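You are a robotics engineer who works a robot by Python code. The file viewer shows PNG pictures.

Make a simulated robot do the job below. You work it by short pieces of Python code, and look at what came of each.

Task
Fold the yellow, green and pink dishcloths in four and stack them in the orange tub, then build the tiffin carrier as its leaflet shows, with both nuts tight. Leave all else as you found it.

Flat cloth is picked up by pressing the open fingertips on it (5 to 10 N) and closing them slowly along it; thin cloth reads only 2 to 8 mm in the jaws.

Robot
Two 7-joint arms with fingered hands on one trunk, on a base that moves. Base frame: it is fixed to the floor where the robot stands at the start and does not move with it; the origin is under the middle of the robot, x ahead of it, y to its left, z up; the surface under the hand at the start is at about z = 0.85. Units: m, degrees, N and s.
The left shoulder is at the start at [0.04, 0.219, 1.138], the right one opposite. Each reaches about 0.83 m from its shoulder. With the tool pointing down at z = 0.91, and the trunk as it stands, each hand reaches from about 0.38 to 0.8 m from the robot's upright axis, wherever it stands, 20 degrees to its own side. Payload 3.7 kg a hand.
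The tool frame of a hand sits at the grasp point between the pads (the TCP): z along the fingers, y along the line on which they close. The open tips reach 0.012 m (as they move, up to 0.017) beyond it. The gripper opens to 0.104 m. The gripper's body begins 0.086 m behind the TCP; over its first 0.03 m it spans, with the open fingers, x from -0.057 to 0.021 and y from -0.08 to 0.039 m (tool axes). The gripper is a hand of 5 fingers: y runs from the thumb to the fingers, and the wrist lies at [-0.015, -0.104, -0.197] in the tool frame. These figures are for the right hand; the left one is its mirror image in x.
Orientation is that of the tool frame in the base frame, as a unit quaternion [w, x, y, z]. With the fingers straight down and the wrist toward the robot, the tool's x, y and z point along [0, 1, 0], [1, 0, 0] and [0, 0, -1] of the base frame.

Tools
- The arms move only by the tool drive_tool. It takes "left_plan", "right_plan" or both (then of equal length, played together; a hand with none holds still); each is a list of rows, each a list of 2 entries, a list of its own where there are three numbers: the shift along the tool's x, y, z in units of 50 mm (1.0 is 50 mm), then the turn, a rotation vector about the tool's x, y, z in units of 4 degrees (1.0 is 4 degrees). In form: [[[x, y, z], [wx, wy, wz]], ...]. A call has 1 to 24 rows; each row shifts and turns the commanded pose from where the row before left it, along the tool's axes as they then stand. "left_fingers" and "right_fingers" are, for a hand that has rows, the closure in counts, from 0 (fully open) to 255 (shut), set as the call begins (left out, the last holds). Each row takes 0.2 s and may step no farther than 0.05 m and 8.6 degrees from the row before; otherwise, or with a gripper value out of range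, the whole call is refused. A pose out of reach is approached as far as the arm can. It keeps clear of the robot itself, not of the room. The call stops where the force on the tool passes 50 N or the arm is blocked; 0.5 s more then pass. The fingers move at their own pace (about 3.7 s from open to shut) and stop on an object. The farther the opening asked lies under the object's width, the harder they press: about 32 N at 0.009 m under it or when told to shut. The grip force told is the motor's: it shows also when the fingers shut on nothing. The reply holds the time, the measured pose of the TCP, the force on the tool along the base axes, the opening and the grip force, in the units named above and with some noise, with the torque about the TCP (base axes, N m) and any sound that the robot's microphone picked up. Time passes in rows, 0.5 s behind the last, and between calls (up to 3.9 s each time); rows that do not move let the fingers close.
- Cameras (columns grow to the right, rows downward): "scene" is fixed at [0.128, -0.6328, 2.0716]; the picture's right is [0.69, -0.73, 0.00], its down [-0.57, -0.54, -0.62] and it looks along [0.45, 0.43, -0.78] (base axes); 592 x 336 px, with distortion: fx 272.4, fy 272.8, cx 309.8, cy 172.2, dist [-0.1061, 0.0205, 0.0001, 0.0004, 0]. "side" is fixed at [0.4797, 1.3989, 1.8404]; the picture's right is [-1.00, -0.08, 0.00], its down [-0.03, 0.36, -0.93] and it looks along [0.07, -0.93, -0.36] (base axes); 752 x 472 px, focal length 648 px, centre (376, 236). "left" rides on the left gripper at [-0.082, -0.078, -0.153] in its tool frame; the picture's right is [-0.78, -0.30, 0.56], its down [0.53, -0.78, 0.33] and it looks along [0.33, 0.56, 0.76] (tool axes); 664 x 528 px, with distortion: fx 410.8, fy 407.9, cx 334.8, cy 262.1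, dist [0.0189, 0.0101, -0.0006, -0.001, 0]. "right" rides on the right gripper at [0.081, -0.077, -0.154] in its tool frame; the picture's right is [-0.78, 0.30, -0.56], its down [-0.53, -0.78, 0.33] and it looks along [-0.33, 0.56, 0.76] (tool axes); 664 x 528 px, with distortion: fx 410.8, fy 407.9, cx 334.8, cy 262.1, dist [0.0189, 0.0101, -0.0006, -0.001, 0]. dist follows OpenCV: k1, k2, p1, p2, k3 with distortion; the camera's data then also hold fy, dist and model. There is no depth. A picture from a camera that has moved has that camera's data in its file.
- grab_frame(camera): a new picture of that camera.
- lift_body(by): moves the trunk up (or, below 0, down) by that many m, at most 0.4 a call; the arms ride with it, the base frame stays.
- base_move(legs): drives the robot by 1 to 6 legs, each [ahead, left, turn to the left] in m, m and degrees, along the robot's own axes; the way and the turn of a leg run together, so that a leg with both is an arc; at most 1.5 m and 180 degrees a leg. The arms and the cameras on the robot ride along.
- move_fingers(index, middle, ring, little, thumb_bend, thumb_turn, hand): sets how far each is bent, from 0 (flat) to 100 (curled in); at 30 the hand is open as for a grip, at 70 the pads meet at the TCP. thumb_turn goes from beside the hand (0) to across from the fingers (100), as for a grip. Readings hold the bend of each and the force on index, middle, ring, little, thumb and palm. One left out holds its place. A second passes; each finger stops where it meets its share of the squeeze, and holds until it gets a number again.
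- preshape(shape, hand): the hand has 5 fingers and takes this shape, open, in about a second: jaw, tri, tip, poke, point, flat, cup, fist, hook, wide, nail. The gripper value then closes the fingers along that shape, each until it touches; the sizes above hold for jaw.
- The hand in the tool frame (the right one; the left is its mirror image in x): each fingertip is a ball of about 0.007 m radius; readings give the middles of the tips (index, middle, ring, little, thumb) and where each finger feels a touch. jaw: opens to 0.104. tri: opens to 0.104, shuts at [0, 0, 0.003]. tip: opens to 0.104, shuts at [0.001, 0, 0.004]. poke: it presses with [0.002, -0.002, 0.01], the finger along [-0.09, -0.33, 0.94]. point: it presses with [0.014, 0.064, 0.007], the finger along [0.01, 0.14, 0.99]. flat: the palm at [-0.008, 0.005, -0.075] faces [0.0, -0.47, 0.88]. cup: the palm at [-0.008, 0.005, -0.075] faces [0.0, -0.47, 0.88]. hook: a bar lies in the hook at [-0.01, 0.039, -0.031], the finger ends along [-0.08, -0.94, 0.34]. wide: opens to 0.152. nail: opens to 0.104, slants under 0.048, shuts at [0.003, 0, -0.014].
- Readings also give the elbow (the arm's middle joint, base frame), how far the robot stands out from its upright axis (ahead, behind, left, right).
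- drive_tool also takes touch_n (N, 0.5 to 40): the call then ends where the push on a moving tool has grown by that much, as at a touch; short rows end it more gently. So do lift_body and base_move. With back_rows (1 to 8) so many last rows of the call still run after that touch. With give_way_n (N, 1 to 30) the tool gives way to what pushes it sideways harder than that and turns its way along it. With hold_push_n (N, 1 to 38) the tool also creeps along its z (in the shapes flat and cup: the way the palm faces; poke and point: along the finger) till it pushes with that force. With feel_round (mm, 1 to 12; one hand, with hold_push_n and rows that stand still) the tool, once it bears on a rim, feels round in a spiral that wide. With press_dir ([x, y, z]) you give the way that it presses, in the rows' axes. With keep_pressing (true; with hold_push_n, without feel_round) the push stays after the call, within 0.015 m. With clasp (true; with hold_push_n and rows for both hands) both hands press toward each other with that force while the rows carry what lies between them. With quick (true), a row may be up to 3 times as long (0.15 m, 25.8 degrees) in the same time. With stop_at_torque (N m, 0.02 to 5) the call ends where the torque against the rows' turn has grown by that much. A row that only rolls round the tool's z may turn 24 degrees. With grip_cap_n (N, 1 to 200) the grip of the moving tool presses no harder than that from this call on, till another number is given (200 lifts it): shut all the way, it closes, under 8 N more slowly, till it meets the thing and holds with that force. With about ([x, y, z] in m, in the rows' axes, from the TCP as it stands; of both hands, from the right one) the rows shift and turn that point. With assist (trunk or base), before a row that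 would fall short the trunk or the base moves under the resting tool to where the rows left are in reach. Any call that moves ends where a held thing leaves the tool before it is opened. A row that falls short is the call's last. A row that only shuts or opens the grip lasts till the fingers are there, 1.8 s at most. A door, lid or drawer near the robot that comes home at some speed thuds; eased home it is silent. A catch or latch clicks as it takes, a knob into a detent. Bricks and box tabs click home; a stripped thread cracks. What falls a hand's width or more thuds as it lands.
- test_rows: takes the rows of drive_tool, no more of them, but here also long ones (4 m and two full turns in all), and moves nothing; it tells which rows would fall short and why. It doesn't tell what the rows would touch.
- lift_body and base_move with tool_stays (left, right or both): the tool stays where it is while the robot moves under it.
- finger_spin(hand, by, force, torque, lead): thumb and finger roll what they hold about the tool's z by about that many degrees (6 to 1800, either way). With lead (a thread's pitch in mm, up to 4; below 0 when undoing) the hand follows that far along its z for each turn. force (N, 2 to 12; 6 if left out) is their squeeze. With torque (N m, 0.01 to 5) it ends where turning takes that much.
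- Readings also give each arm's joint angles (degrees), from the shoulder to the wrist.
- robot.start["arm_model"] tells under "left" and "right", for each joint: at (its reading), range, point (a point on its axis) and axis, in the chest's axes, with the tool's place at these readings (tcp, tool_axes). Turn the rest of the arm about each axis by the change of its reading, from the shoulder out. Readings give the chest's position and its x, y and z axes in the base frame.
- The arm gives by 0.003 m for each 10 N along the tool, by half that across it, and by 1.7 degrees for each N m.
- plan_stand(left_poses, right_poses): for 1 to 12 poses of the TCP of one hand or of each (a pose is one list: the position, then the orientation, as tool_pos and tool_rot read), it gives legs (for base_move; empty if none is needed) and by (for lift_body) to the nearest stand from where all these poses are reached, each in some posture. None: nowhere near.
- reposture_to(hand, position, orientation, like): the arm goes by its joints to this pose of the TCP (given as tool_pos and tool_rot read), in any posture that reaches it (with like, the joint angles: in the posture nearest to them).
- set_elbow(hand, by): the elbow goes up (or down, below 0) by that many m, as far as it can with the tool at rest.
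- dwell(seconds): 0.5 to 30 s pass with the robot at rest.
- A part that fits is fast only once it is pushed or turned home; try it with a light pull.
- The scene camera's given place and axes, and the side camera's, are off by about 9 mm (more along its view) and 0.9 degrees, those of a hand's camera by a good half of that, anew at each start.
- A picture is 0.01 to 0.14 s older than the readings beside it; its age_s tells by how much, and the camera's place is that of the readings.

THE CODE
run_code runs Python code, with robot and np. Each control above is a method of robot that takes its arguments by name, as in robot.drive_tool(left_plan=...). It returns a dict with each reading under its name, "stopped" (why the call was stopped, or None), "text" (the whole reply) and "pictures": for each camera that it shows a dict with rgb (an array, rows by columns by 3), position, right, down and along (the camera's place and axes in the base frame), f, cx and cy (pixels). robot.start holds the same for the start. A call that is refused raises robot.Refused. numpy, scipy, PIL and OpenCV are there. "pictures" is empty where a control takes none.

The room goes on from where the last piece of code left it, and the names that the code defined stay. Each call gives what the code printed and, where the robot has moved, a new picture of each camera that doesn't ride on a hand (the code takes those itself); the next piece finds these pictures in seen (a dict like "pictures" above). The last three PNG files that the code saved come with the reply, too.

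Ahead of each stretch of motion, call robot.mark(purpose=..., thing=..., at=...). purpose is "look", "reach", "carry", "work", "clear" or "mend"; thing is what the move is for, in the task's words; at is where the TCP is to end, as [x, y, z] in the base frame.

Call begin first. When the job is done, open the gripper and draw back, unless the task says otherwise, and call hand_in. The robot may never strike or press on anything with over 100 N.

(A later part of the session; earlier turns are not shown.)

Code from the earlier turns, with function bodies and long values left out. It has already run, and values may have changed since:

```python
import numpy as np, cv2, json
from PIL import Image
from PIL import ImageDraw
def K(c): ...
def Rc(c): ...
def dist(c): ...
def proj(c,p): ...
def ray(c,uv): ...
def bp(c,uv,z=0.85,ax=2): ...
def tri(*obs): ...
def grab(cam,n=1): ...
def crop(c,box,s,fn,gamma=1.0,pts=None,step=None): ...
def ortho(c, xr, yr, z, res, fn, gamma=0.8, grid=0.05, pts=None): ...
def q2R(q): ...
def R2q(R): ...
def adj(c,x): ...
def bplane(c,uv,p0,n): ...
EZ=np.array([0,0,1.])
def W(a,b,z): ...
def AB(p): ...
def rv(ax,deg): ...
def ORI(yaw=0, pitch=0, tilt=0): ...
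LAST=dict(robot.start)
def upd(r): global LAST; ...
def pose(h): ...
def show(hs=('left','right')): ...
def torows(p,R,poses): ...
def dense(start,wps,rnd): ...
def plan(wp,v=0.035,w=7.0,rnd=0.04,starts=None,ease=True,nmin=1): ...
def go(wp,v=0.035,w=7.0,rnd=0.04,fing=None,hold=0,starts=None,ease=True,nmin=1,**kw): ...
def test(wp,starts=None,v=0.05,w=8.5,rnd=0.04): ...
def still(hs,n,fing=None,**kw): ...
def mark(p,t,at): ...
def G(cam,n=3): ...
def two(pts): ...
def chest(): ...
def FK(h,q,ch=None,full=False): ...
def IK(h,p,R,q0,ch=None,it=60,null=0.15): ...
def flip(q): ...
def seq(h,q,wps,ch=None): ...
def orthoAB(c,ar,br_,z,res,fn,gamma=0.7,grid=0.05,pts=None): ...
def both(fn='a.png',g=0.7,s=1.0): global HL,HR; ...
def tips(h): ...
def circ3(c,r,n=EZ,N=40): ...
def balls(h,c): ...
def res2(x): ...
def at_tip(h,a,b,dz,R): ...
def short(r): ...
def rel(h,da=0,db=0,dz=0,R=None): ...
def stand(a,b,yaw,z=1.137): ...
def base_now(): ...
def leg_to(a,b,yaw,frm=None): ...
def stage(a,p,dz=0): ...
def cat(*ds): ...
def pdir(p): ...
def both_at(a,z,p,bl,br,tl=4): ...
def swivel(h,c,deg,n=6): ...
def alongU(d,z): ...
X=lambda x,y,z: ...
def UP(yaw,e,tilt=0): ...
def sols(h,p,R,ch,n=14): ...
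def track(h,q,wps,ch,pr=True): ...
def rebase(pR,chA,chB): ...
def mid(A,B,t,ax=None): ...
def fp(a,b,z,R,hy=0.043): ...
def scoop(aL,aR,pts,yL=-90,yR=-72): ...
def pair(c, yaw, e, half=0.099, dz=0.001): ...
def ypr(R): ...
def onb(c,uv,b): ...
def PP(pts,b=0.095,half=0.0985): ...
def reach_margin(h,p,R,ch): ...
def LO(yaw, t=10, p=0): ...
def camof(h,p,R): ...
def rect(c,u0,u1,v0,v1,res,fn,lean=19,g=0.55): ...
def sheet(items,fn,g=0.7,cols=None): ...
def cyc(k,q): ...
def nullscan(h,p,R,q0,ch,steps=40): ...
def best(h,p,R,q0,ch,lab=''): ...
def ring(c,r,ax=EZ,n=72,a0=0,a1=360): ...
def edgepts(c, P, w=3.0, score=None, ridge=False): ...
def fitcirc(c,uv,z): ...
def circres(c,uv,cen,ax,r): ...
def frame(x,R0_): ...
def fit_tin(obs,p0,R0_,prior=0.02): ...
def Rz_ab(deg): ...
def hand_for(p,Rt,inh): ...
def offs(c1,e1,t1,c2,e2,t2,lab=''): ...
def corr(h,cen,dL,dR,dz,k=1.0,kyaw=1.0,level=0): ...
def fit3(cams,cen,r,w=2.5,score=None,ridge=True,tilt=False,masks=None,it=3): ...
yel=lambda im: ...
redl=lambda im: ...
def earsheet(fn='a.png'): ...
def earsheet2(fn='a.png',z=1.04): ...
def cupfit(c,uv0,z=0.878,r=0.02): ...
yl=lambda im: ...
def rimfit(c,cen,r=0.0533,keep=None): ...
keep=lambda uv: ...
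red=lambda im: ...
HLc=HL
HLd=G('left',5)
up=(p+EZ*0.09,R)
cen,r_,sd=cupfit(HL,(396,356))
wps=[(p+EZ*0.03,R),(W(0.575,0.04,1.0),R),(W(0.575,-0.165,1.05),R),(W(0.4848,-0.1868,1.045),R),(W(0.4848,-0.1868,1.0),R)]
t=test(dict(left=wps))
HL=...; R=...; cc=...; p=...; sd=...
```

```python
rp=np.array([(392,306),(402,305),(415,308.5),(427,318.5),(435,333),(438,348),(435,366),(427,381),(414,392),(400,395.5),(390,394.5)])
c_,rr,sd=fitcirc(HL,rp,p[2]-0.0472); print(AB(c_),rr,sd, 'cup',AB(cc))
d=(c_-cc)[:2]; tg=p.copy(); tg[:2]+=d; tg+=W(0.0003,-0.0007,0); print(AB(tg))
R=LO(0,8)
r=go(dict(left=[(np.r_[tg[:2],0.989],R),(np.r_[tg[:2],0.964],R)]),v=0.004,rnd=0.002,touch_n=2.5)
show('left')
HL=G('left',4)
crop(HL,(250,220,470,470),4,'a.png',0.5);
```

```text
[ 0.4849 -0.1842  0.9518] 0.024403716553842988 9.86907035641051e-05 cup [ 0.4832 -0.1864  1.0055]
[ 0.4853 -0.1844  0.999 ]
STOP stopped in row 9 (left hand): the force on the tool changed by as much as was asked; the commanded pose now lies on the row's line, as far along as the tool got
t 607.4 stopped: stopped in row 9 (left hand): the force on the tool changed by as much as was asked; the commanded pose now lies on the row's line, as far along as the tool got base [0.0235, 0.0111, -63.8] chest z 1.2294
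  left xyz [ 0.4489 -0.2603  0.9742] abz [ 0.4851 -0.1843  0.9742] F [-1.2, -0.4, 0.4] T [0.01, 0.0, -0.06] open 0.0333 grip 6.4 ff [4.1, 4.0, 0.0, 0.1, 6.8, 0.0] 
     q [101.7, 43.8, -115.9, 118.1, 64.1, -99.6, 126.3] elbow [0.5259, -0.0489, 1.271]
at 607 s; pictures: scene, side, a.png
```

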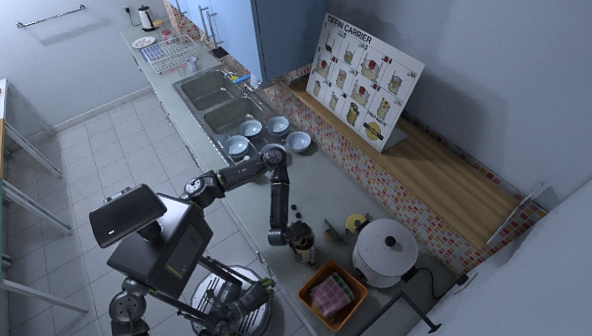

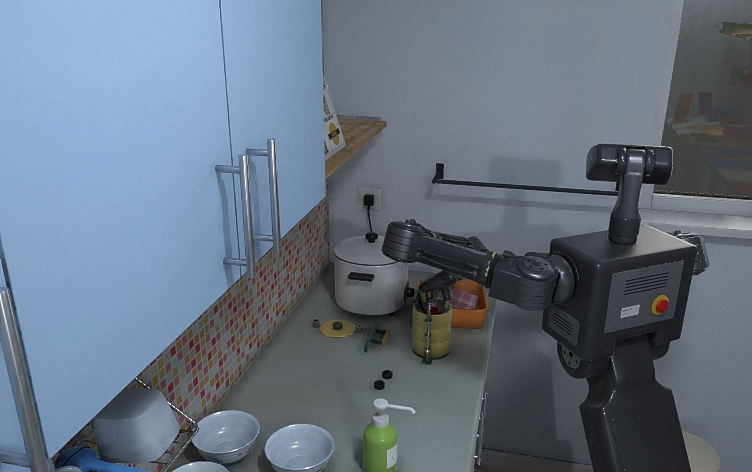

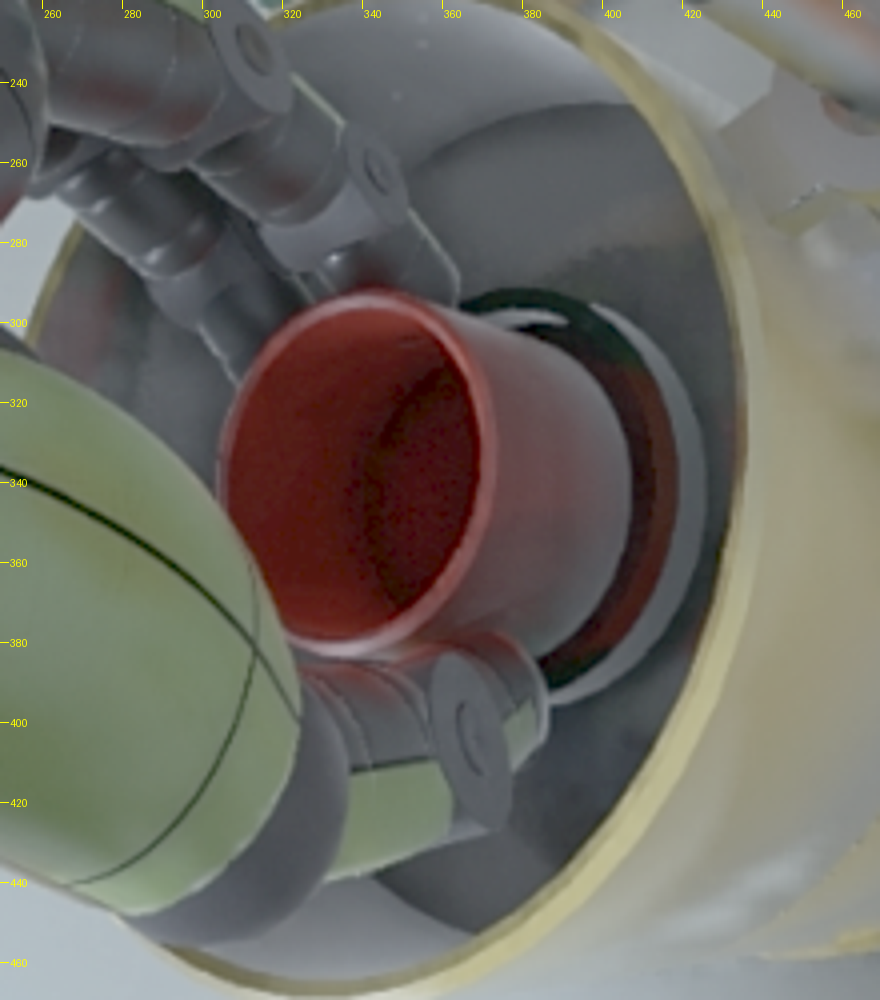

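```python
p,R=pose('left')
r=go(dict(left=[(p+W(-0.0012,-0.0012,-0.0005),R),(p+W(-0.0012,-0.0012,-0.006),R)]),v=0.0015,rnd=0.0005,ease=False,touch_n=2.5)
show('left')
HL=G('left',4)
crop(HL,(250,220,470,470),4,'a.png',0.5);
```

```text
STOP stopped in row 5 (left hand): the force on the tool changed by as much as was asked; the commanded pose now lies on the row's line, as far along as the tool got
t 609.0 stopped: stopped in row 5 (left hand): the force on the tool changed by as much as was asked; the commanded pose now lies on the row's line, as far along as the tool got base [0.0235, 0.0111, -63.8] chest z 1.2294
  left xyz [ 0.4478 -0.2615  0.972 ] abz [ 0.4842 -0.1857  0.972 ] F [0.2, 0.6, 1.4] T [-0.02, 0.09, -0.05] open 0.0334 grip 6.6 ff [4.8, 2.4, 0.0, 0.1, 7.2, 0.0] 
     q [101.3, 43.5, -115.8, 117.8, 64.0, -99.6, 126.6] elbow [0.5251, -0.0511, 1.269]
at 609 s; pictures: scene, side, a.png
```

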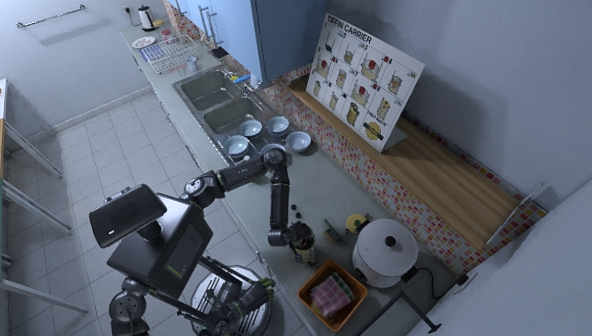

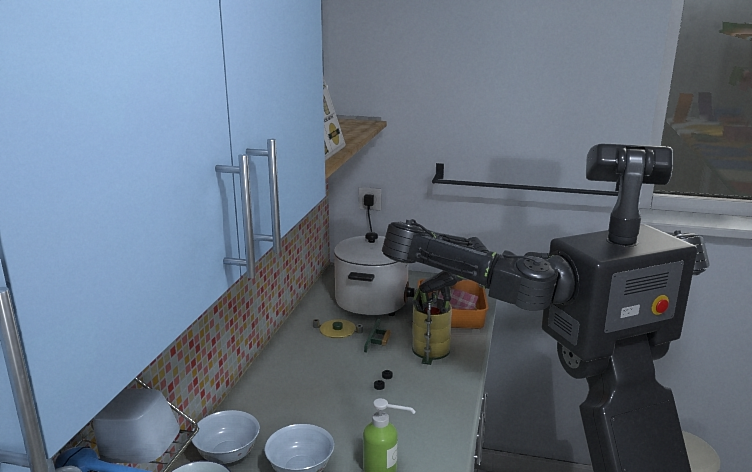

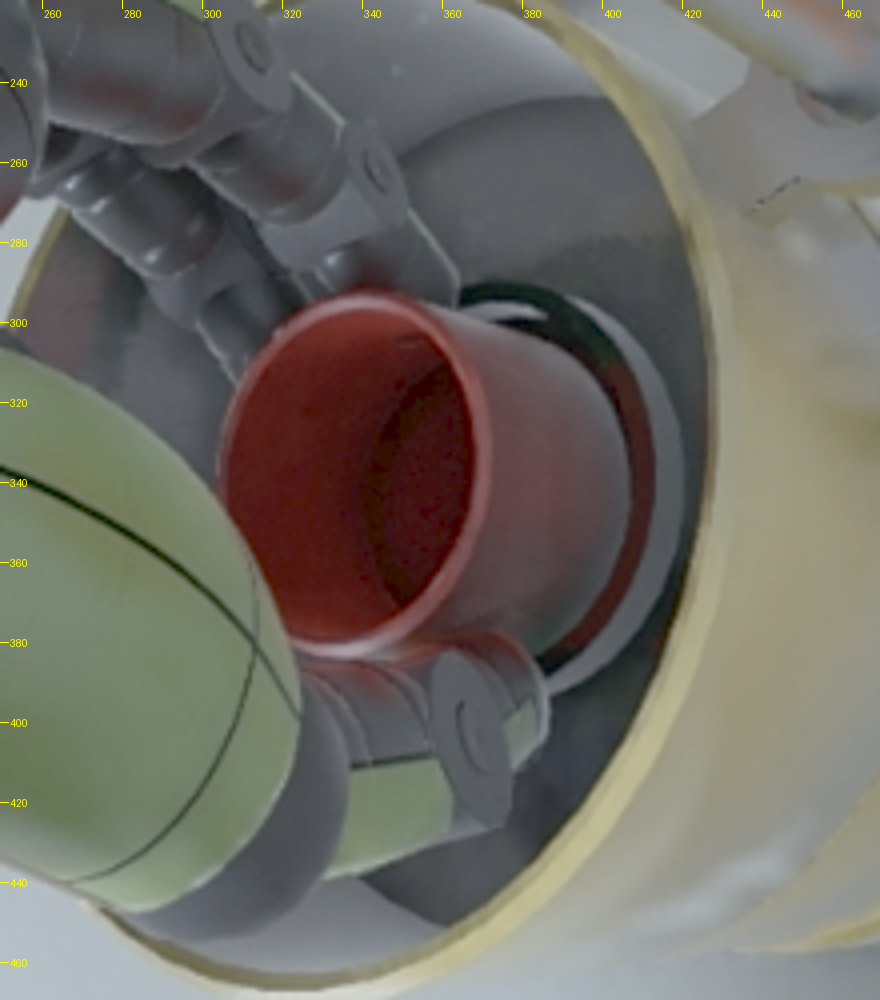

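```python
p,R=pose('left')
im=Image.fromarray(((HL['rgb']/255.)**0.6*255).astype(np.uint8)).resize((996,792)); d=ImageDraw.Draw(im)
for a in range(-180,180,15):
    for t,col in ((0,(255,0,255)),(8,(0,255,255))):
        v=rv([0,1,0],-t)@np.array([-np.sin(np.radians(a))*0.07,np.cos(np.radians(a))*0.07,-0.004])
        u=proj(HL,p+R@v)[0]*1.5; d.ellipse([u[0]-3,u[1]-3,u[0]+3,u[1]+3],fill=col)
        if t==0: d.text((u[0]+5,u[1]),str(a),fill=(255,255,0))
im.save('a.png')
sheet([(HLc,(385,205),90,4),(HLd,(335,150),90,4)],'c.png',g=0.6,cols=2)
```

```text
at 609 s; pictures: a.png, _x.png, c.png
```

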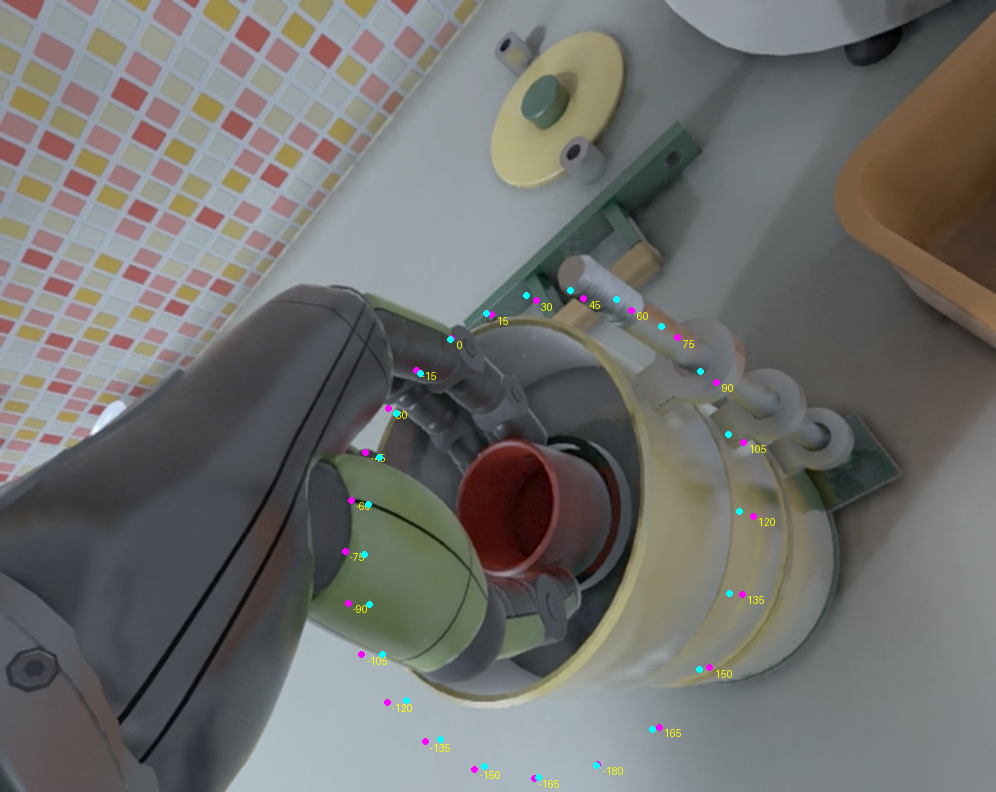

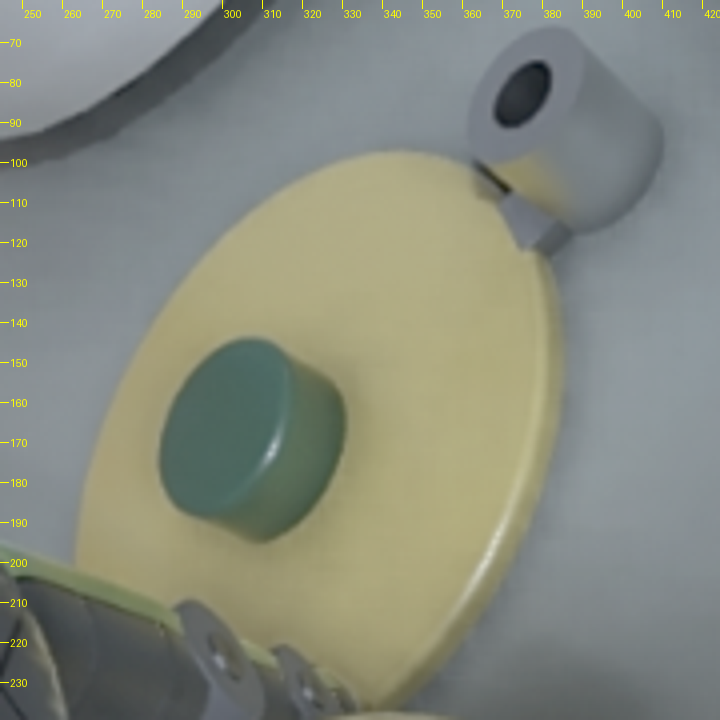

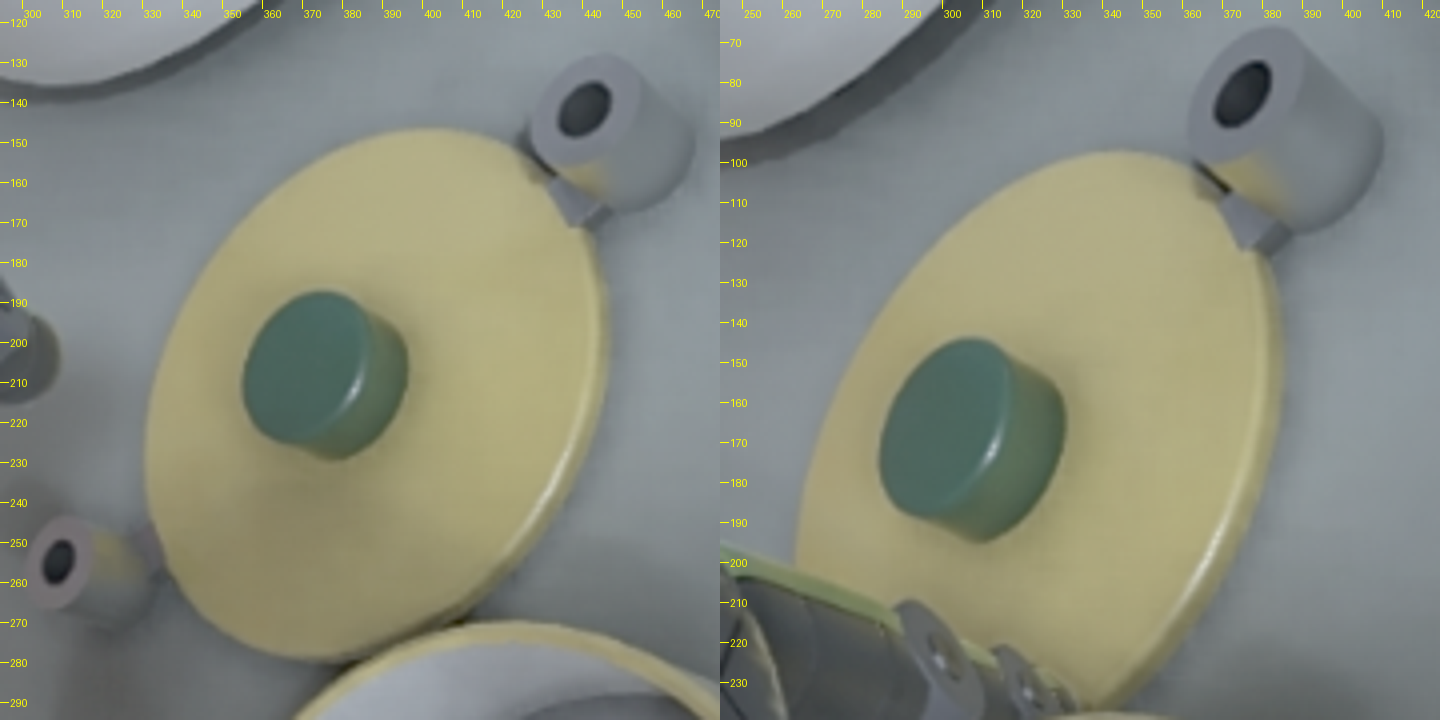

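```python
HLe=HL
s,res=tri((HLc,(440.7,141.8)),(HLd,(375,83)),(HLe,(573.5/1.5-0.5,152/1.5-0.5))); print('near sleeve top',AB(s),res)
s2,res=tri((HLc,(309.2,255)),(HLe,(505.5/1.5-0.5,44.5/1.5-0.5))); print('far sleeve top',AB(s2),res)
k,res=tri((HLc,(370.5,206.2)),(HLd,(300.5,166.3)),(HLe,(539/1.5-0.5,97.5/1.5-0.5))); print('knob top',AB(k),res)
zs=0.8735
print('hole',fitcirc(HLc,np.array([(434,145),(438,149),(445,145),(447.5,139),(443,134.7),(436.5,138.5)]),zs))
print('sleeve',fitcirc(HLc,np.array([(427,149),(430,137.5),(445,128),(454.5,135),(450,149),(436,156)]),zs))
for z in (0.866,0.868,0.870):
    c_,rr,sd=fitcirc(HLc,np.array([(355,210),(359,196),(368,188.5),(376,187),(384,192),(366,224.7),(358,220)]),z); print('knob top',AB(c_),rr,sd)
for z in (0.853,0.855,0.857):
    c_,rr,sd=fitcirc(HLc,np.array([(396.7,206),(394,196),(393,218),(386,226),(377,229.3)]),z); print('knob foot',AB(c_),rr,sd)
    c_,rr,sd=fitcirc(HLc,np.array([(330.5,222),(335,197),(350,169),(375,150.5),(400,146.3),(420,150),(336,257),(350,273)]),z); print('disc',AB(c_),rr,sd)
for yaw in (-60,-70):
    wps=[(p+EZ*0.065,R),(W(0.60,-0.19,1.04),LO(-5,8)),(W(0.72,-0.225,0.98),LO(-35,8)),(W(0.788,-0.242,0.92),LO(yaw,8)),(W(0.788,-0.242,0.864),LO(yaw,8))]
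    q=track('left',LAST['left_joint angles'],wps+[(W(0.788,-0.242,0.90),LO(yaw,8)),(W(0.62,-0.2,1.05),LO(yaw+70,8)),(W(0.484,-0.187,1.07),LO(yaw+90,8)),(W(0.484,-0.187,1.0),LO(yaw+90,8))],chest())
    test(dict(left=wps+[(W(0.788,-0.242,0.90),LO(yaw,8)),(W(0.62,-0.2,1.05),LO(yaw+70,8)),(W(0.484,-0.187,1.07),LO(yaw+90,8)),(W(0.484,-0.187,1.0),LO(yaw+90,8))]))
```

```text
near sleeve top [ 0.7163 -0.2388  0.8722] [0.0028 0.0026 0.0053]
far sleeve top [ 0.8543 -0.2377  0.8718] [0.0047 0.0047]
knob top [ 0.7856 -0.2378  0.8694] [0.0034 0.0027 0.006 ]
hole (array([ 0.6694, -0.3537,  0.8735]), np.float64(0.005138029270605896), np.float64(0.00010949856892948024))
sleeve (array([ 0.6696, -0.3536,  0.8735]), np.float64(0.010545001967116335), np.float64(0.00020106123382740627))
knob top [ 0.7902 -0.2456  0.866 ] 0.015769371964191887 0.0003732452649763736
knob top [ 0.7892 -0.2439  0.868 ] 0.015635230473319037 0.0003700057016185798
knob top [ 0.7882 -0.2422  0.87  ] 0.015501088857178689 0.0003667670428137043
knob foot [ 0.7898 -0.2456  0.853 ] 0.016279362669464552 4.623711221482843e-05
disc [ 0.791  -0.2479  0.853 ] 0.05661012188895688 0.0013187954536228355
knob foot [ 0.7889 -0.2439  0.855 ] 0.016147954441080376 4.586383287505897e-05
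disc [ 0.7901 -0.2462  0.855 ] 0.056154048532270025 0.0013080982216831327
knob foot [ 0.7879 -0.2423  0.857 ] 0.016016543851005826 4.5490556171426256e-05
disc [ 0.7892 -0.2445  0.857 ] 0.05569797368551258 0.0012974018313408736
  left [ 0.48 -0.19  1.04] [ 109.   45. -112.  118.   71. -104.  122.] err 0.000 step 4 elb [0.52 0.05 1.3 ] wr [ 0.38 -0.2   1.23]
  left [ 0.6  -0.19  1.04] [ 109.   53. -114.  104.   63.  -92.   97.] err 0.000 step 9 elb [0.53 0.09 1.29] wr [ 0.49 -0.19  1.24]
  left [ 0.72 -0.22  0.98] [  97.   55. -112.   78.   62.  -55.   53.] err 0.000 step 13 elb [0.54 0.1  1.25] wr [ 0.63 -0.18  1.18]
  left [ 0.79 -0.24  0.92] [ 81.  46. -99.  44.  96. -37. -11.] err 0.000 step 22 elb [0.53 0.05 1.19] wr [ 0.72 -0.16  1.12]
  left [ 0.79 -0.24  0.86] [ 73.  41. -95.  34. 100. -33. -18.] err 0.000 step 5 elb [0.52 0.03 1.16] wr [ 0.72 -0.16  1.06]
  left [ 0.79 -0.24  0.9 ] [ 78.  45. -97.  41.  96. -36. -13.] err 0.000 step 7 elb [0.53 0.04 1.18] wr [ 0.72 -0.16  1.1 ]
  left [ 0.62 -0.2   1.05] [ 100.   49. -102.   92.   63. -103.  101.] err 0.000 step 28 elb [0.53 0.06 1.27] wr [ 0.52 -0.23  1.25]
  left [ 0.48 -0.19  1.07] [ 112.   38. -112.  105.   90. -113.  142.] err 0.002 step 11 elb [0.51 0.02 1.32] wr [ 0.4  -0.25  1.27]
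  left [ 0.48 -0.19  1.  ] [ 105.   37. -116.  105.   85. -106.  146.] err 0.000 step 4 elb [0.51 0.   1.29] wr [ 0.4  -0.25  1.2 ]
every row is in reach
left fingertips at the last pose, as now bent (base frame): [[0.472, -0.262, 0.995], [0.465, -0.246, 0.997], [0.438, -0.249, 1.069], [0.434, -0.239, 1.076], [0.423, -0.271, 0.997]]
  left [ 0.48 -0.19  1.04] [ 109.   45. -112.  118.   71. -104.  122.] err 0.000 step 4 elb [0.52 0.05 1.3 ] wr [ 0.38 -0.2   1.23]
  left [ 0.6  -0.19  1.04] [ 109.   53. -114.  104.   63.  -92.   97.] err 0.000 step 9 elb [0.53 0.09 1.29] wr [ 0.49 -0.19  1.24]
  left [ 0.72 -0.22  0.98] [  97.   55. -112.   78.   62.  -55.   53.] err 0.000 step 13 elb [0.54 0.1  1.25] wr [ 0.63 -0.18  1.18]
  left [ 0.79 -0.24  0.92] [ 79.  45. -93.  37. 106. -41. -33.] err 0.000 step 23 elb [0.53 0.04 1.18] wr [ 0.74 -0.15  1.12]
  left [ 0.79 -0.24  0.86] [ 71.  39. -87.  25. 110. -38. -44.] err 0.000 step 7 elb [0.51 0.02 1.15] wr [ 0.74 -0.15  1.06]
  left [ 0.79 -0.24  0.9 ] [ 75.  44. -90.  34. 106. -40. -36.] err 0.000 step 9 elb [0.52 0.04 1.17] wr [ 0.74 -0.15  1.1 ]
  left [ 0.62 -0.2   1.05] [ 100.   52. -101.   96.   60.  -98.   94.] err 0.000 step 29 elb [0.54 0.08 1.26] wr [ 0.52 -0.21  1.25]
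  left [ 0.48 -0.19  1.07] [ 110.   40. -108.  109.   83. -113.  135.] err 0.002 step 11 elb [0.52 0.03 1.31] wr [ 0.39 -0.23  1.27]
  left [ 0.48 -0.19  1.  ] [ 104.   39. -113.  109.   78. -106.  139.] err 0.000 step 3 elb [0.52 0.01 1.28] wr [ 0.39 -0.23  1.2 ]
every row is in reach
left fingertips at the last pose, as now bent (base frame): [[0.472, -0.267, 0.994], [0.467, -0.249, 0.997], [0.441, -0.248, 1.068], [0.438, -0.237, 1.075], [0.422, -0.267, 0.997]]
at 609 s; pictures: scene, side
```

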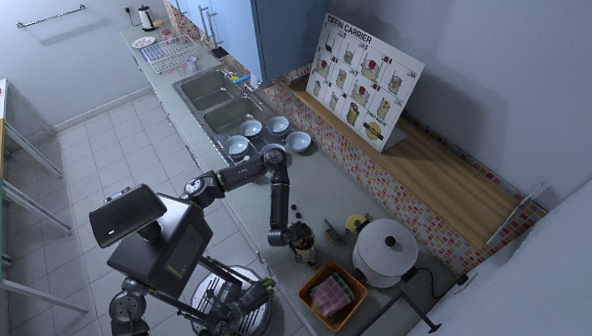

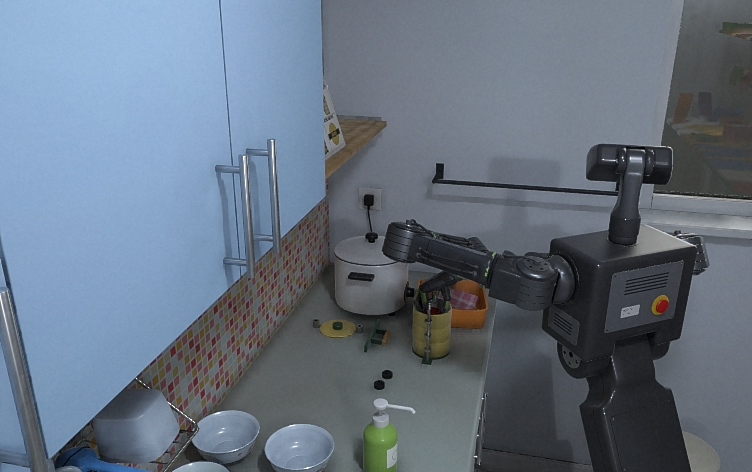

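```python
D=G('side',4);HR=G('right',3);S=G('scene',4)
sheet([(D,(362,277),25,10),(HR,(335,180),35,7),(HLc,(240,35),50,5)],'a.png',g=0.6,cols=3)
```

```text
at 609 s; pictures: _x.png, a.png
```

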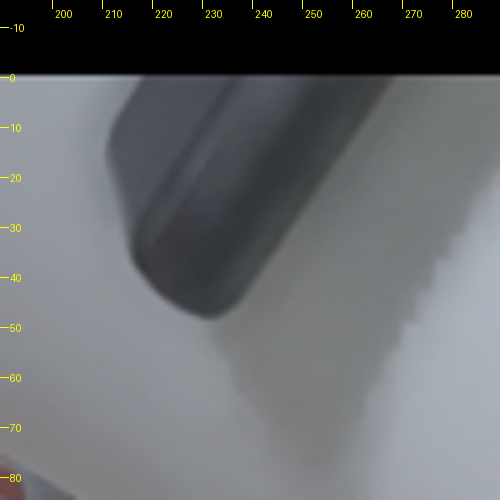

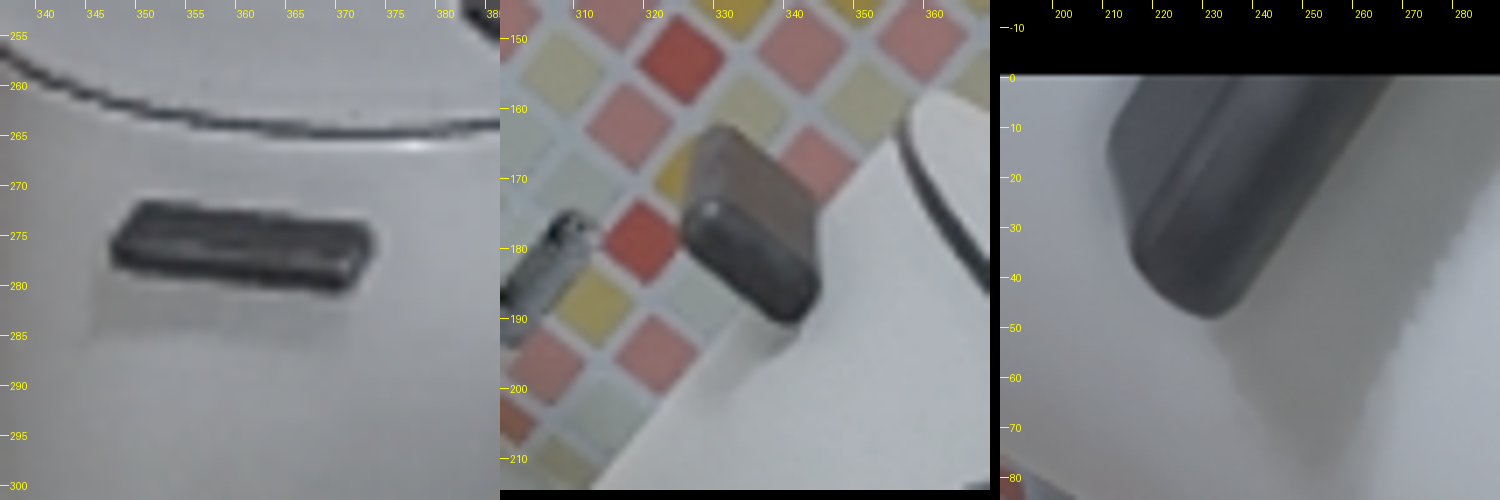

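```python
a,res=tri((D,(348,276.5)),(HLc,(222,40))); print('far outer corner',AB(a),res)
b,res=tri((D,(371,279)),(HR,(326.5,176))); print('near outer corner',AB(b),res)
def corners(h,p,R,boxes):
    out=[]
    for (x0,x1,y0,y1,z0,z1) in boxes:
        for x in (x0,x1):
            for y in (y0,y1):
                for z in (z0,z1): out.append(AB(p+R@np.array([x,y,z])))
    return np.array(out)
for yaw,t in ((-65,8),(-65,0),(-75,8)):
    c_=corners('left',W(0.788,-0.242,0.869),LO(yaw,t),[(-0.021,0.057,-0.08,0.039,-0.116,-0.086),(-0.024,0.058,-0.05,0.055,-0.086,-0.03)])
    print(yaw,t); print(np.round(c_[np.argsort(c_[:,1])[:5]],3))
```

```text
far outer corner [ 0.7474 -0.2424  1.0274] [0. 0.]
near outer corner [ 0.6895 -0.2951  0.9997] [0.0022 0.0022]
-65 8
[[ 0.779 -0.307  0.951]
 [ 0.786 -0.304  0.895]
 [ 0.771 -0.293  0.981]
 [ 0.775 -0.291  0.951]
 [ 0.852 -0.273  0.962]]
-65 0
[[ 0.789 -0.302  0.955]
 [ 0.789 -0.302  0.899]
 [ 0.785 -0.286  0.955]
 [ 0.785 -0.286  0.985]
 [ 0.864 -0.267  0.899]]
-75 8
[[ 0.768 -0.304  0.951]
 [ 0.775 -0.302  0.895]
 [ 0.762 -0.289  0.981]
 [ 0.766 -0.288  0.951]
 [ 0.846 -0.283  0.962]]
at 609 s; pictures: none, as the robot has not moved
```

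```python
print(AB(bp(HLc,(222,40),0.9997)[0]),AB(bp(D,(348,276.5),0.9997)[0]),AB(bp(D,(371,279),0.9997)[0]),AB(bp(HLc,(260,0),0.995)[0]))
p,R=pose('left')
mark('clear','third cup',p+EZ*0.06)
still('left',3,dict(left=158)); print(LAST['left_opening'],LAST['left_finger forces'])
r=go(dict(left=[(p+EZ*0.06,R)]),v=0.02); show('left')
HL=G('left',4);HR=G('right',3)
c1,r1,ax,res=fit3([HL],W(0.484,-0.185,0.977),0.0194,w=[3.5],score=red,ridge=True,tilt=False); 
for z in (0.974,0.977,0.980):
    cc,rc,sd=cupfit(HL,proj(HL,c1)[0],z=z); print('cup',AB(cc),round(rc,5),sd)
sheet([(HL,(410,353),120,3.5),(HR,(215,170),60,7)],'a.png',g=0.5,cols=2)
```

```text
[ 0.7742 -0.3185  0.9997] [ 0.7643 -0.3003  0.9997] [ 0.6908 -0.3001  0.9997] [ 0.7397 -0.3163  0.995 ]
0.0391 [0.0, 2.7, 0.0, 0.1, 0.1, 0.0]
t 611.8 stopped: None base [0.0235, 0.0111, -63.8] chest z 1.2295
  left xyz [ 0.4493 -0.2607  1.0318] abz [ 0.4855 -0.1847  1.0318] F [0.5, 0.0, 0.1] T [0.02, 0.08, -0.03] open 0.0393 grip 0.0 ff [0.0, 0.0, 0.0, 0.0, 0.1, 0.1] 
     q [107.4, 45.5, -110.9, 119.1, 70.2, -104.6, 121.8] elbow [0.5269, -0.0362, 1.2941]
cup [ 0.4848 -0.1842  0.974 ] 0.01972 0.00015146534470352247
cup [ 0.4837 -0.1856  0.977 ] 0.01942 0.00015804660665293978
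cup [ 0.4826 -0.1872  0.98  ] 0.01913 0.0001473438658936877
at 612 s; pictures: scene, side, _x.png, a.png
```

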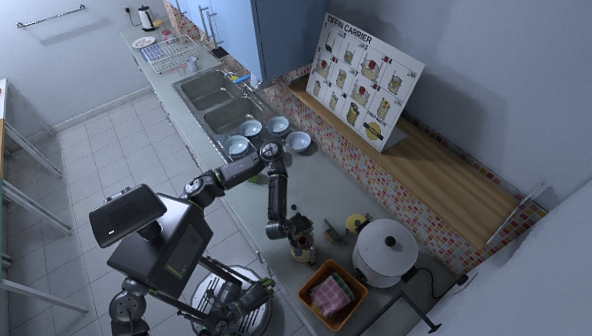

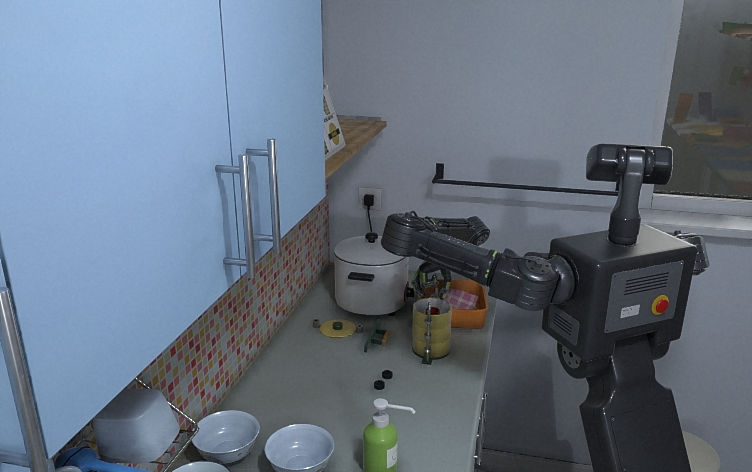

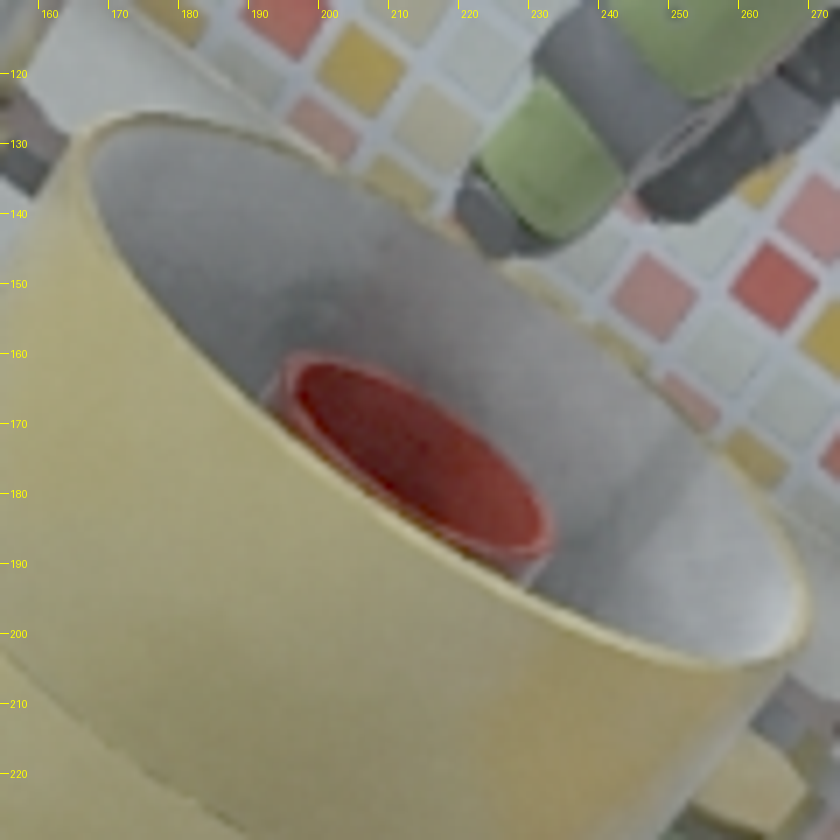

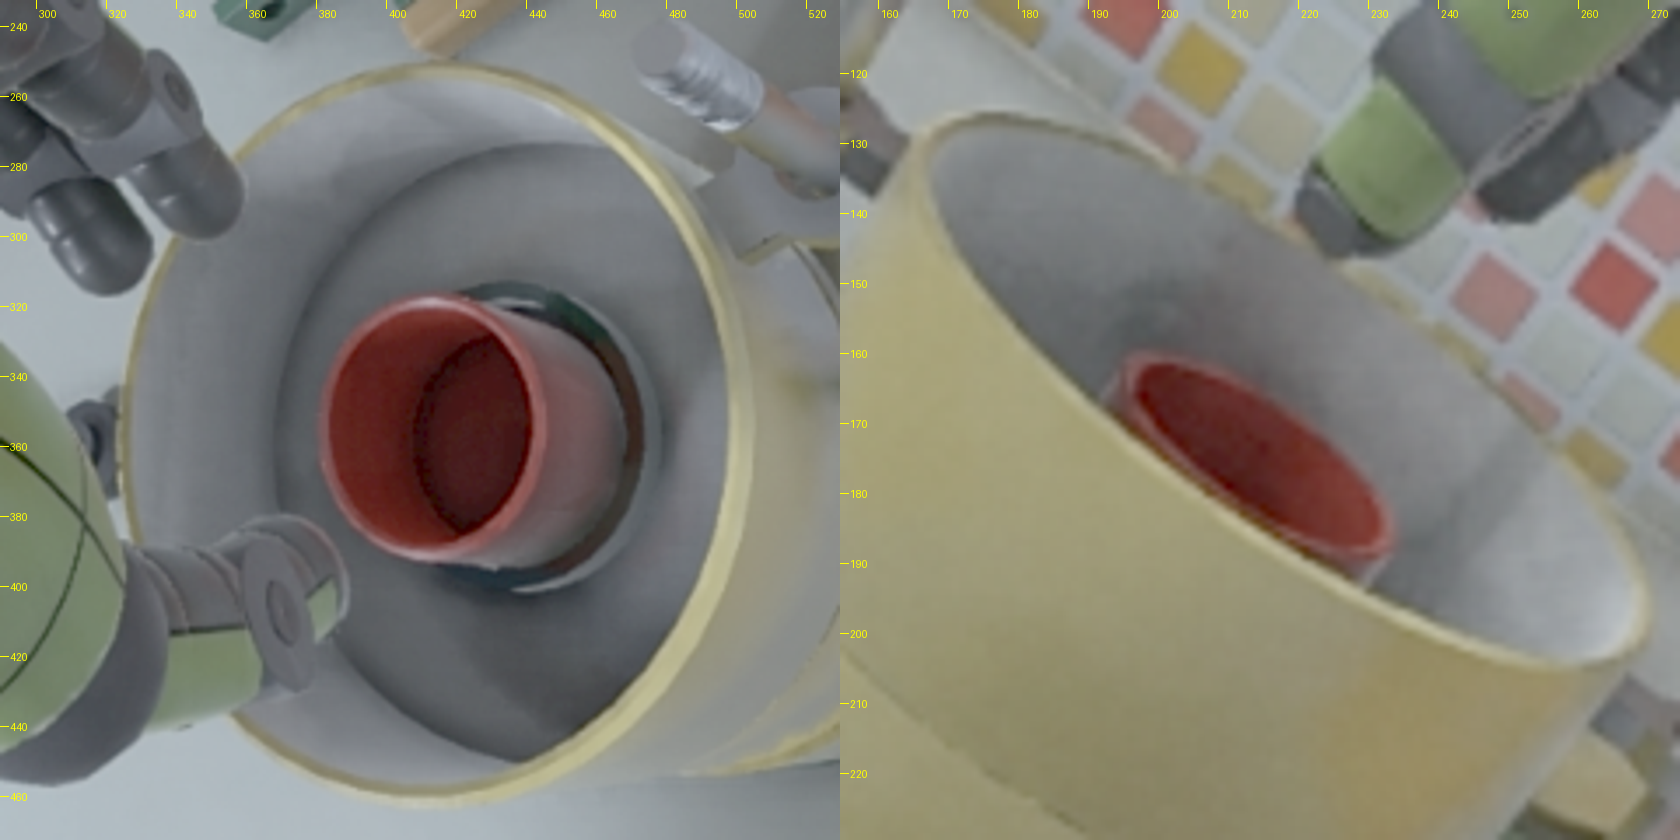

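```python
p,R=pose('left')
Rl=LO(-63,7,2)
wps=[(p+W(0.03,0,0.005),R),(W(0.62,-0.187,1.03),LO(-10,8)),(W(0.73,-0.20,0.96),LO(-45,8)),(W(0.786,-0.228,0.905),Rl)]
t=test(dict(left=wps+[(W(0.788,-0.242,0.866),Rl)]))
if 'every row' in t['text']:
    mark('reach','lid',W(0.788,-0.242,0.869))
    r=go(dict(left=wps),v=0.033,rnd=0.04,fing=dict(left=130)); show('left')
    both('b.png')
```

```text
every row is in reach
left fingertips at the last pose, as now bent (base frame): [[0.738, -0.396, 0.861], [0.754, -0.391, 0.863], [0.752, -0.354, 0.923], [0.762, -0.35, 0.932], [0.729, -0.341, 0.861]]
t 615.4 stopped: None base [0.0235, 0.0111, -63.8] chest z 1.2292
  left xyz [ 0.7379 -0.354   0.9031] abz [ 0.7854 -0.2301  0.9031] F [0.0, 0.2, 0.4] T [0.02, -0.01, -0.02] open 0.0505 grip 0.1 ff [0.1, 0.1, 0.0, 0.1, 0.0, 0.1] 
     q [80.8, 50.0, -103.0, 47.2, 104.5, -31.9, -17.8] elbow [0.5369, -0.018, 1.19]
at 615 s; pictures: scene, side, b.png
```

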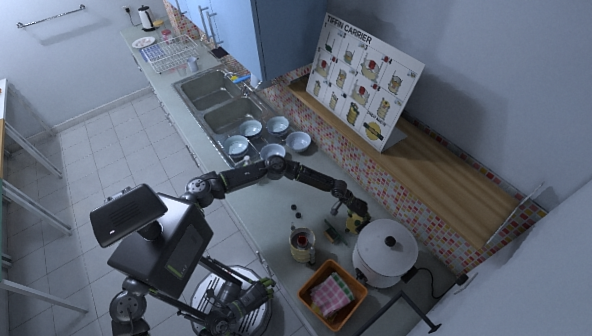

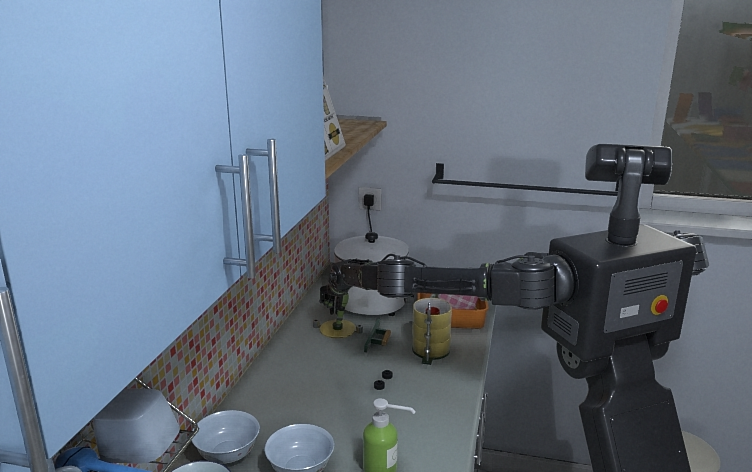

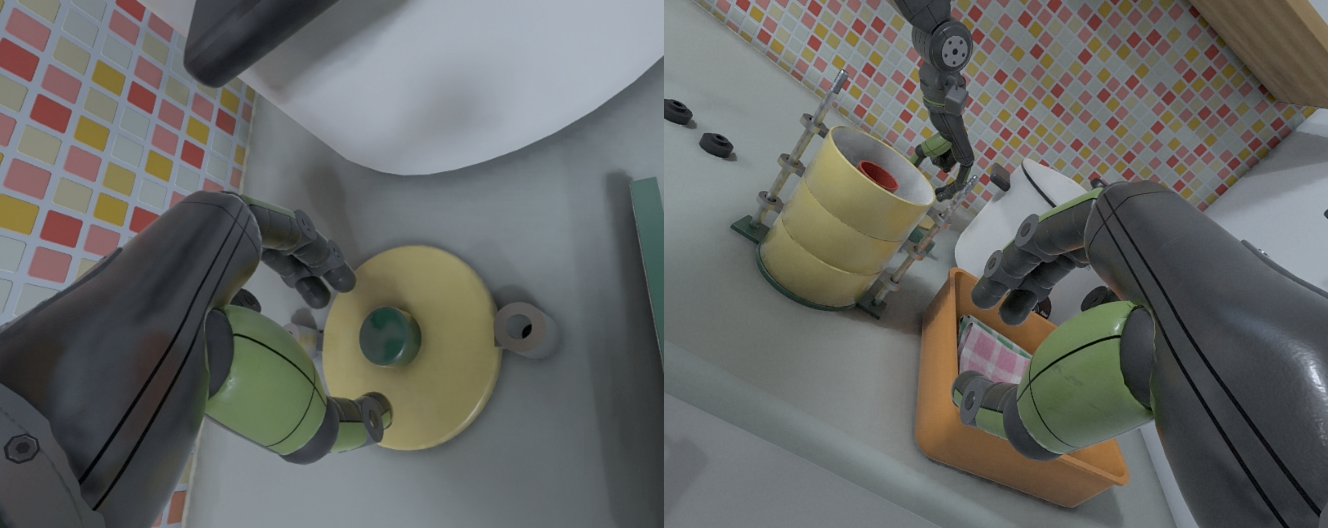

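```python
HL=G('left',4); HLf=HL
sheet([(HL,(390,337),45,7),(HL,(525,330),45,7)],'a.png',g=0.6,cols=2)
a,res=tri((HL,(205,65)),(HLc,(222,40)),(D,(348,276.5))); print('cooker handle far corner',AB(a),res)
```

```text
cooker handle far corner [ 0.765  -0.2981  1.004 ] [0.0009 0.0037 0.0034]
at 615 s; pictures: _x.png, a.png
```

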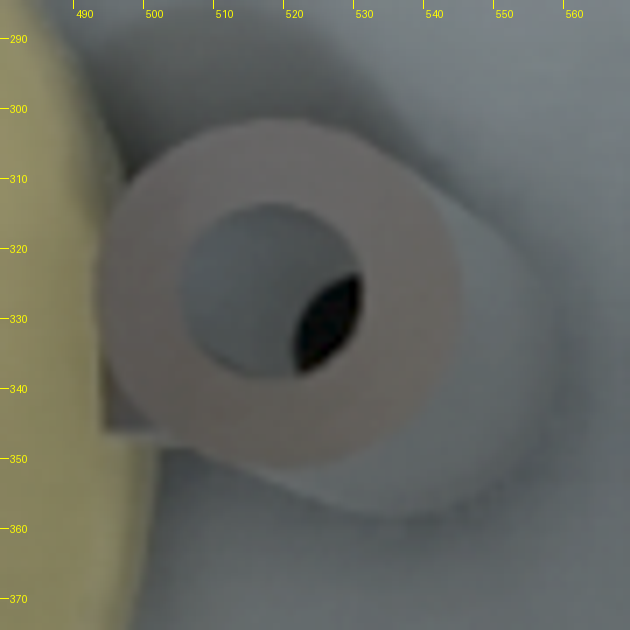

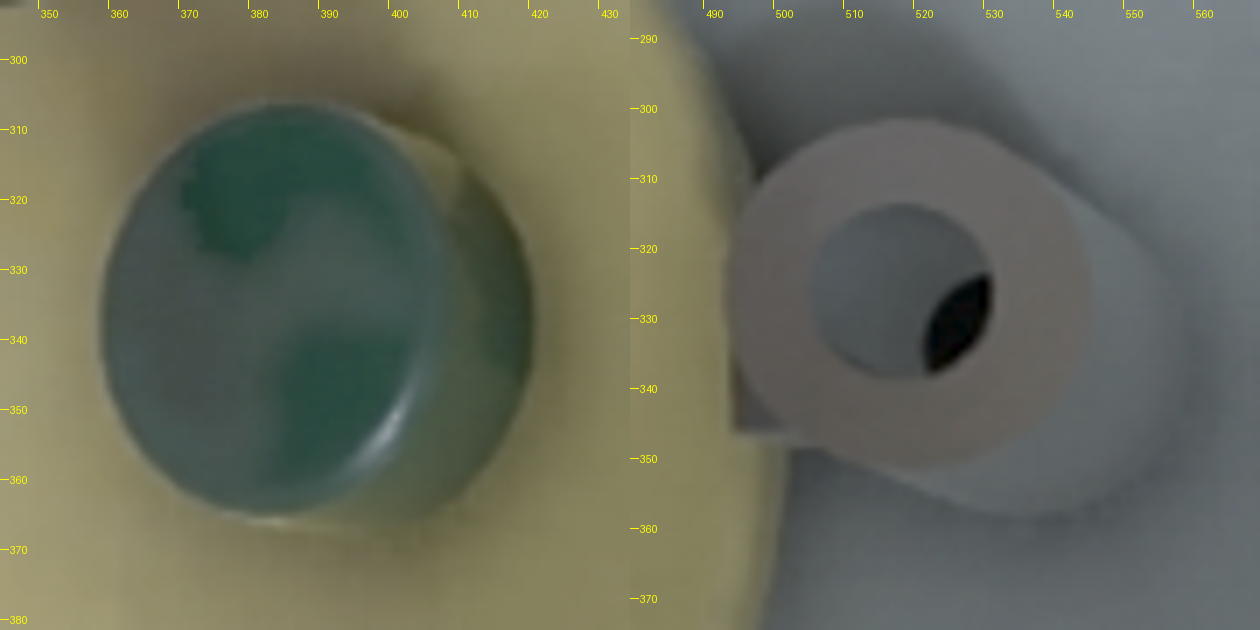

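```python
s,res=tri((HLc,(440.7,141.8)),(HLd,(375,83)),(HLf,(518.3,326.1))); print('near sleeve top',AB(s),res)
k,res=tri((HLc,(370.5,206.2)),(HLd,(300.5,166.3)),(HLf,(383.5,335.8))); print('knob top',AB(k),res)
for z in (0.868,0.870,0.872):
    c_,rr,sd=fitcirc(HLf,np.array([(358.8,338),(364,319),(375,308),(387,305.5),(399,310),(366,356.5),(381,366)]),z); print('knob top',AB(c_),rr,sd)
for z in (0.854,0.856,0.858):
    c_,rr,sd=fitcirc(HLf,np.array([(421,337),(418,324),(411,315.5),(418,350),(411,360),(402,365.5)]),z); print('knob foot',AB(c_),rr,sd)
for z in (0.872,0.874): print(AB(bp(HLf,(518.3,326.1),z)[0]))
print(AB(bp(HLf,(534.7,335),0.85)[0]))
print(LAST['left_fingertips']); print([AB(x) for x in tips('left')])
```

```text
near sleeve top [ 0.7175 -0.2392  0.8746] [0.0006 0.0006 0.0004]
knob top [ 0.7866 -0.2384  0.8718] [0.0009 0.0006 0.0011]
knob top [ 0.7884 -0.2394  0.868 ] 0.01602368664804122 0.000291241438986369
knob top [ 0.787 -0.239  0.87 ] 0.015846343617378696 0.0002879294838385999
knob top [ 0.7856 -0.2386  0.872 ] 0.01566900021728173 0.0002846190382661363
knob foot [ 0.7889 -0.2398  0.854 ] 0.015322524470706037 5.452738377978496e-05
knob foot [ 0.7876 -0.2394  0.856 ] 0.01516533268615641 5.3967997071605205e-05
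knob foot [ 0.7863 -0.239   0.858 ] 0.015008139635491342 5.3408607862637694e-05
[ 0.718  -0.2395  0.872 ]
[ 0.7174 -0.2391  0.874 ]
[ 0.7181 -0.2396  0.85  ]
[[-0.0081, 0.032, 0.0043], [0.0089, 0.033, 0.0043], [0.0244, -0.0067, -0.0551], [0.0357, -0.0085, -0.0619], [0.0006, -0.0324, 0.0036]]
[array([ 0.7933, -0.2622,  0.899 ]), array([ 0.8088, -0.2553,  0.901 ]), array([ 0.7975, -0.2142,  0.9604]), array([ 0.8058, -0.2076,  0.9683]), array([ 0.7716, -0.2009,  0.8985])]
at 615 s; pictures: none, as the robot has not moved
```

```python
r=go(dict(left=[(W(0.787,-0.239,0.885),Rl),(W(0.787,-0.239,0.8685),Rl)]),v=0.005,rnd=0.005,touch_n=3); show('left'); print(LAST.get('left_touch'))
if not r['stopped']:
    r=still('left',8,dict(left=255),grip_cap_n=14); show('left'); print(LAST['left_fingertips'],LAST['left_touch'])
both('b.png')
```

```text
STOP stopped in row 9 (left hand): the force on the tool changed by as much as was asked; the commanded pose now lies on the row's line, as far along as the tool got
t 617.8 stopped: stopped in row 9 (left hand): the force on the tool changed by as much as was asked; the commanded pose now lies on the row's line, as far along as the tool got base [0.0235, 0.0111, -63.8] chest z 1.2292
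  left xyz [ 0.7375 -0.3625  0.8726] abz [ 0.7864 -0.2386  0.8726] F [0.2, 0.2, 0.7] T [0.03, 0.01, -0.04] open 0.0509 grip 0.0 ff [0.0, 0.0, 0.0, 0.0, 0.3, 0.0] 
     q [75.6, 45.8, -99.4, 40.2, 106.9, -30.3, -23.3] elbow [0.5271, -0.0361, 1.1679]
[None, [0.0082, 0.0518, -0.0189], None, None, None]
at 618 s; pictures: scene, side, b.png
```

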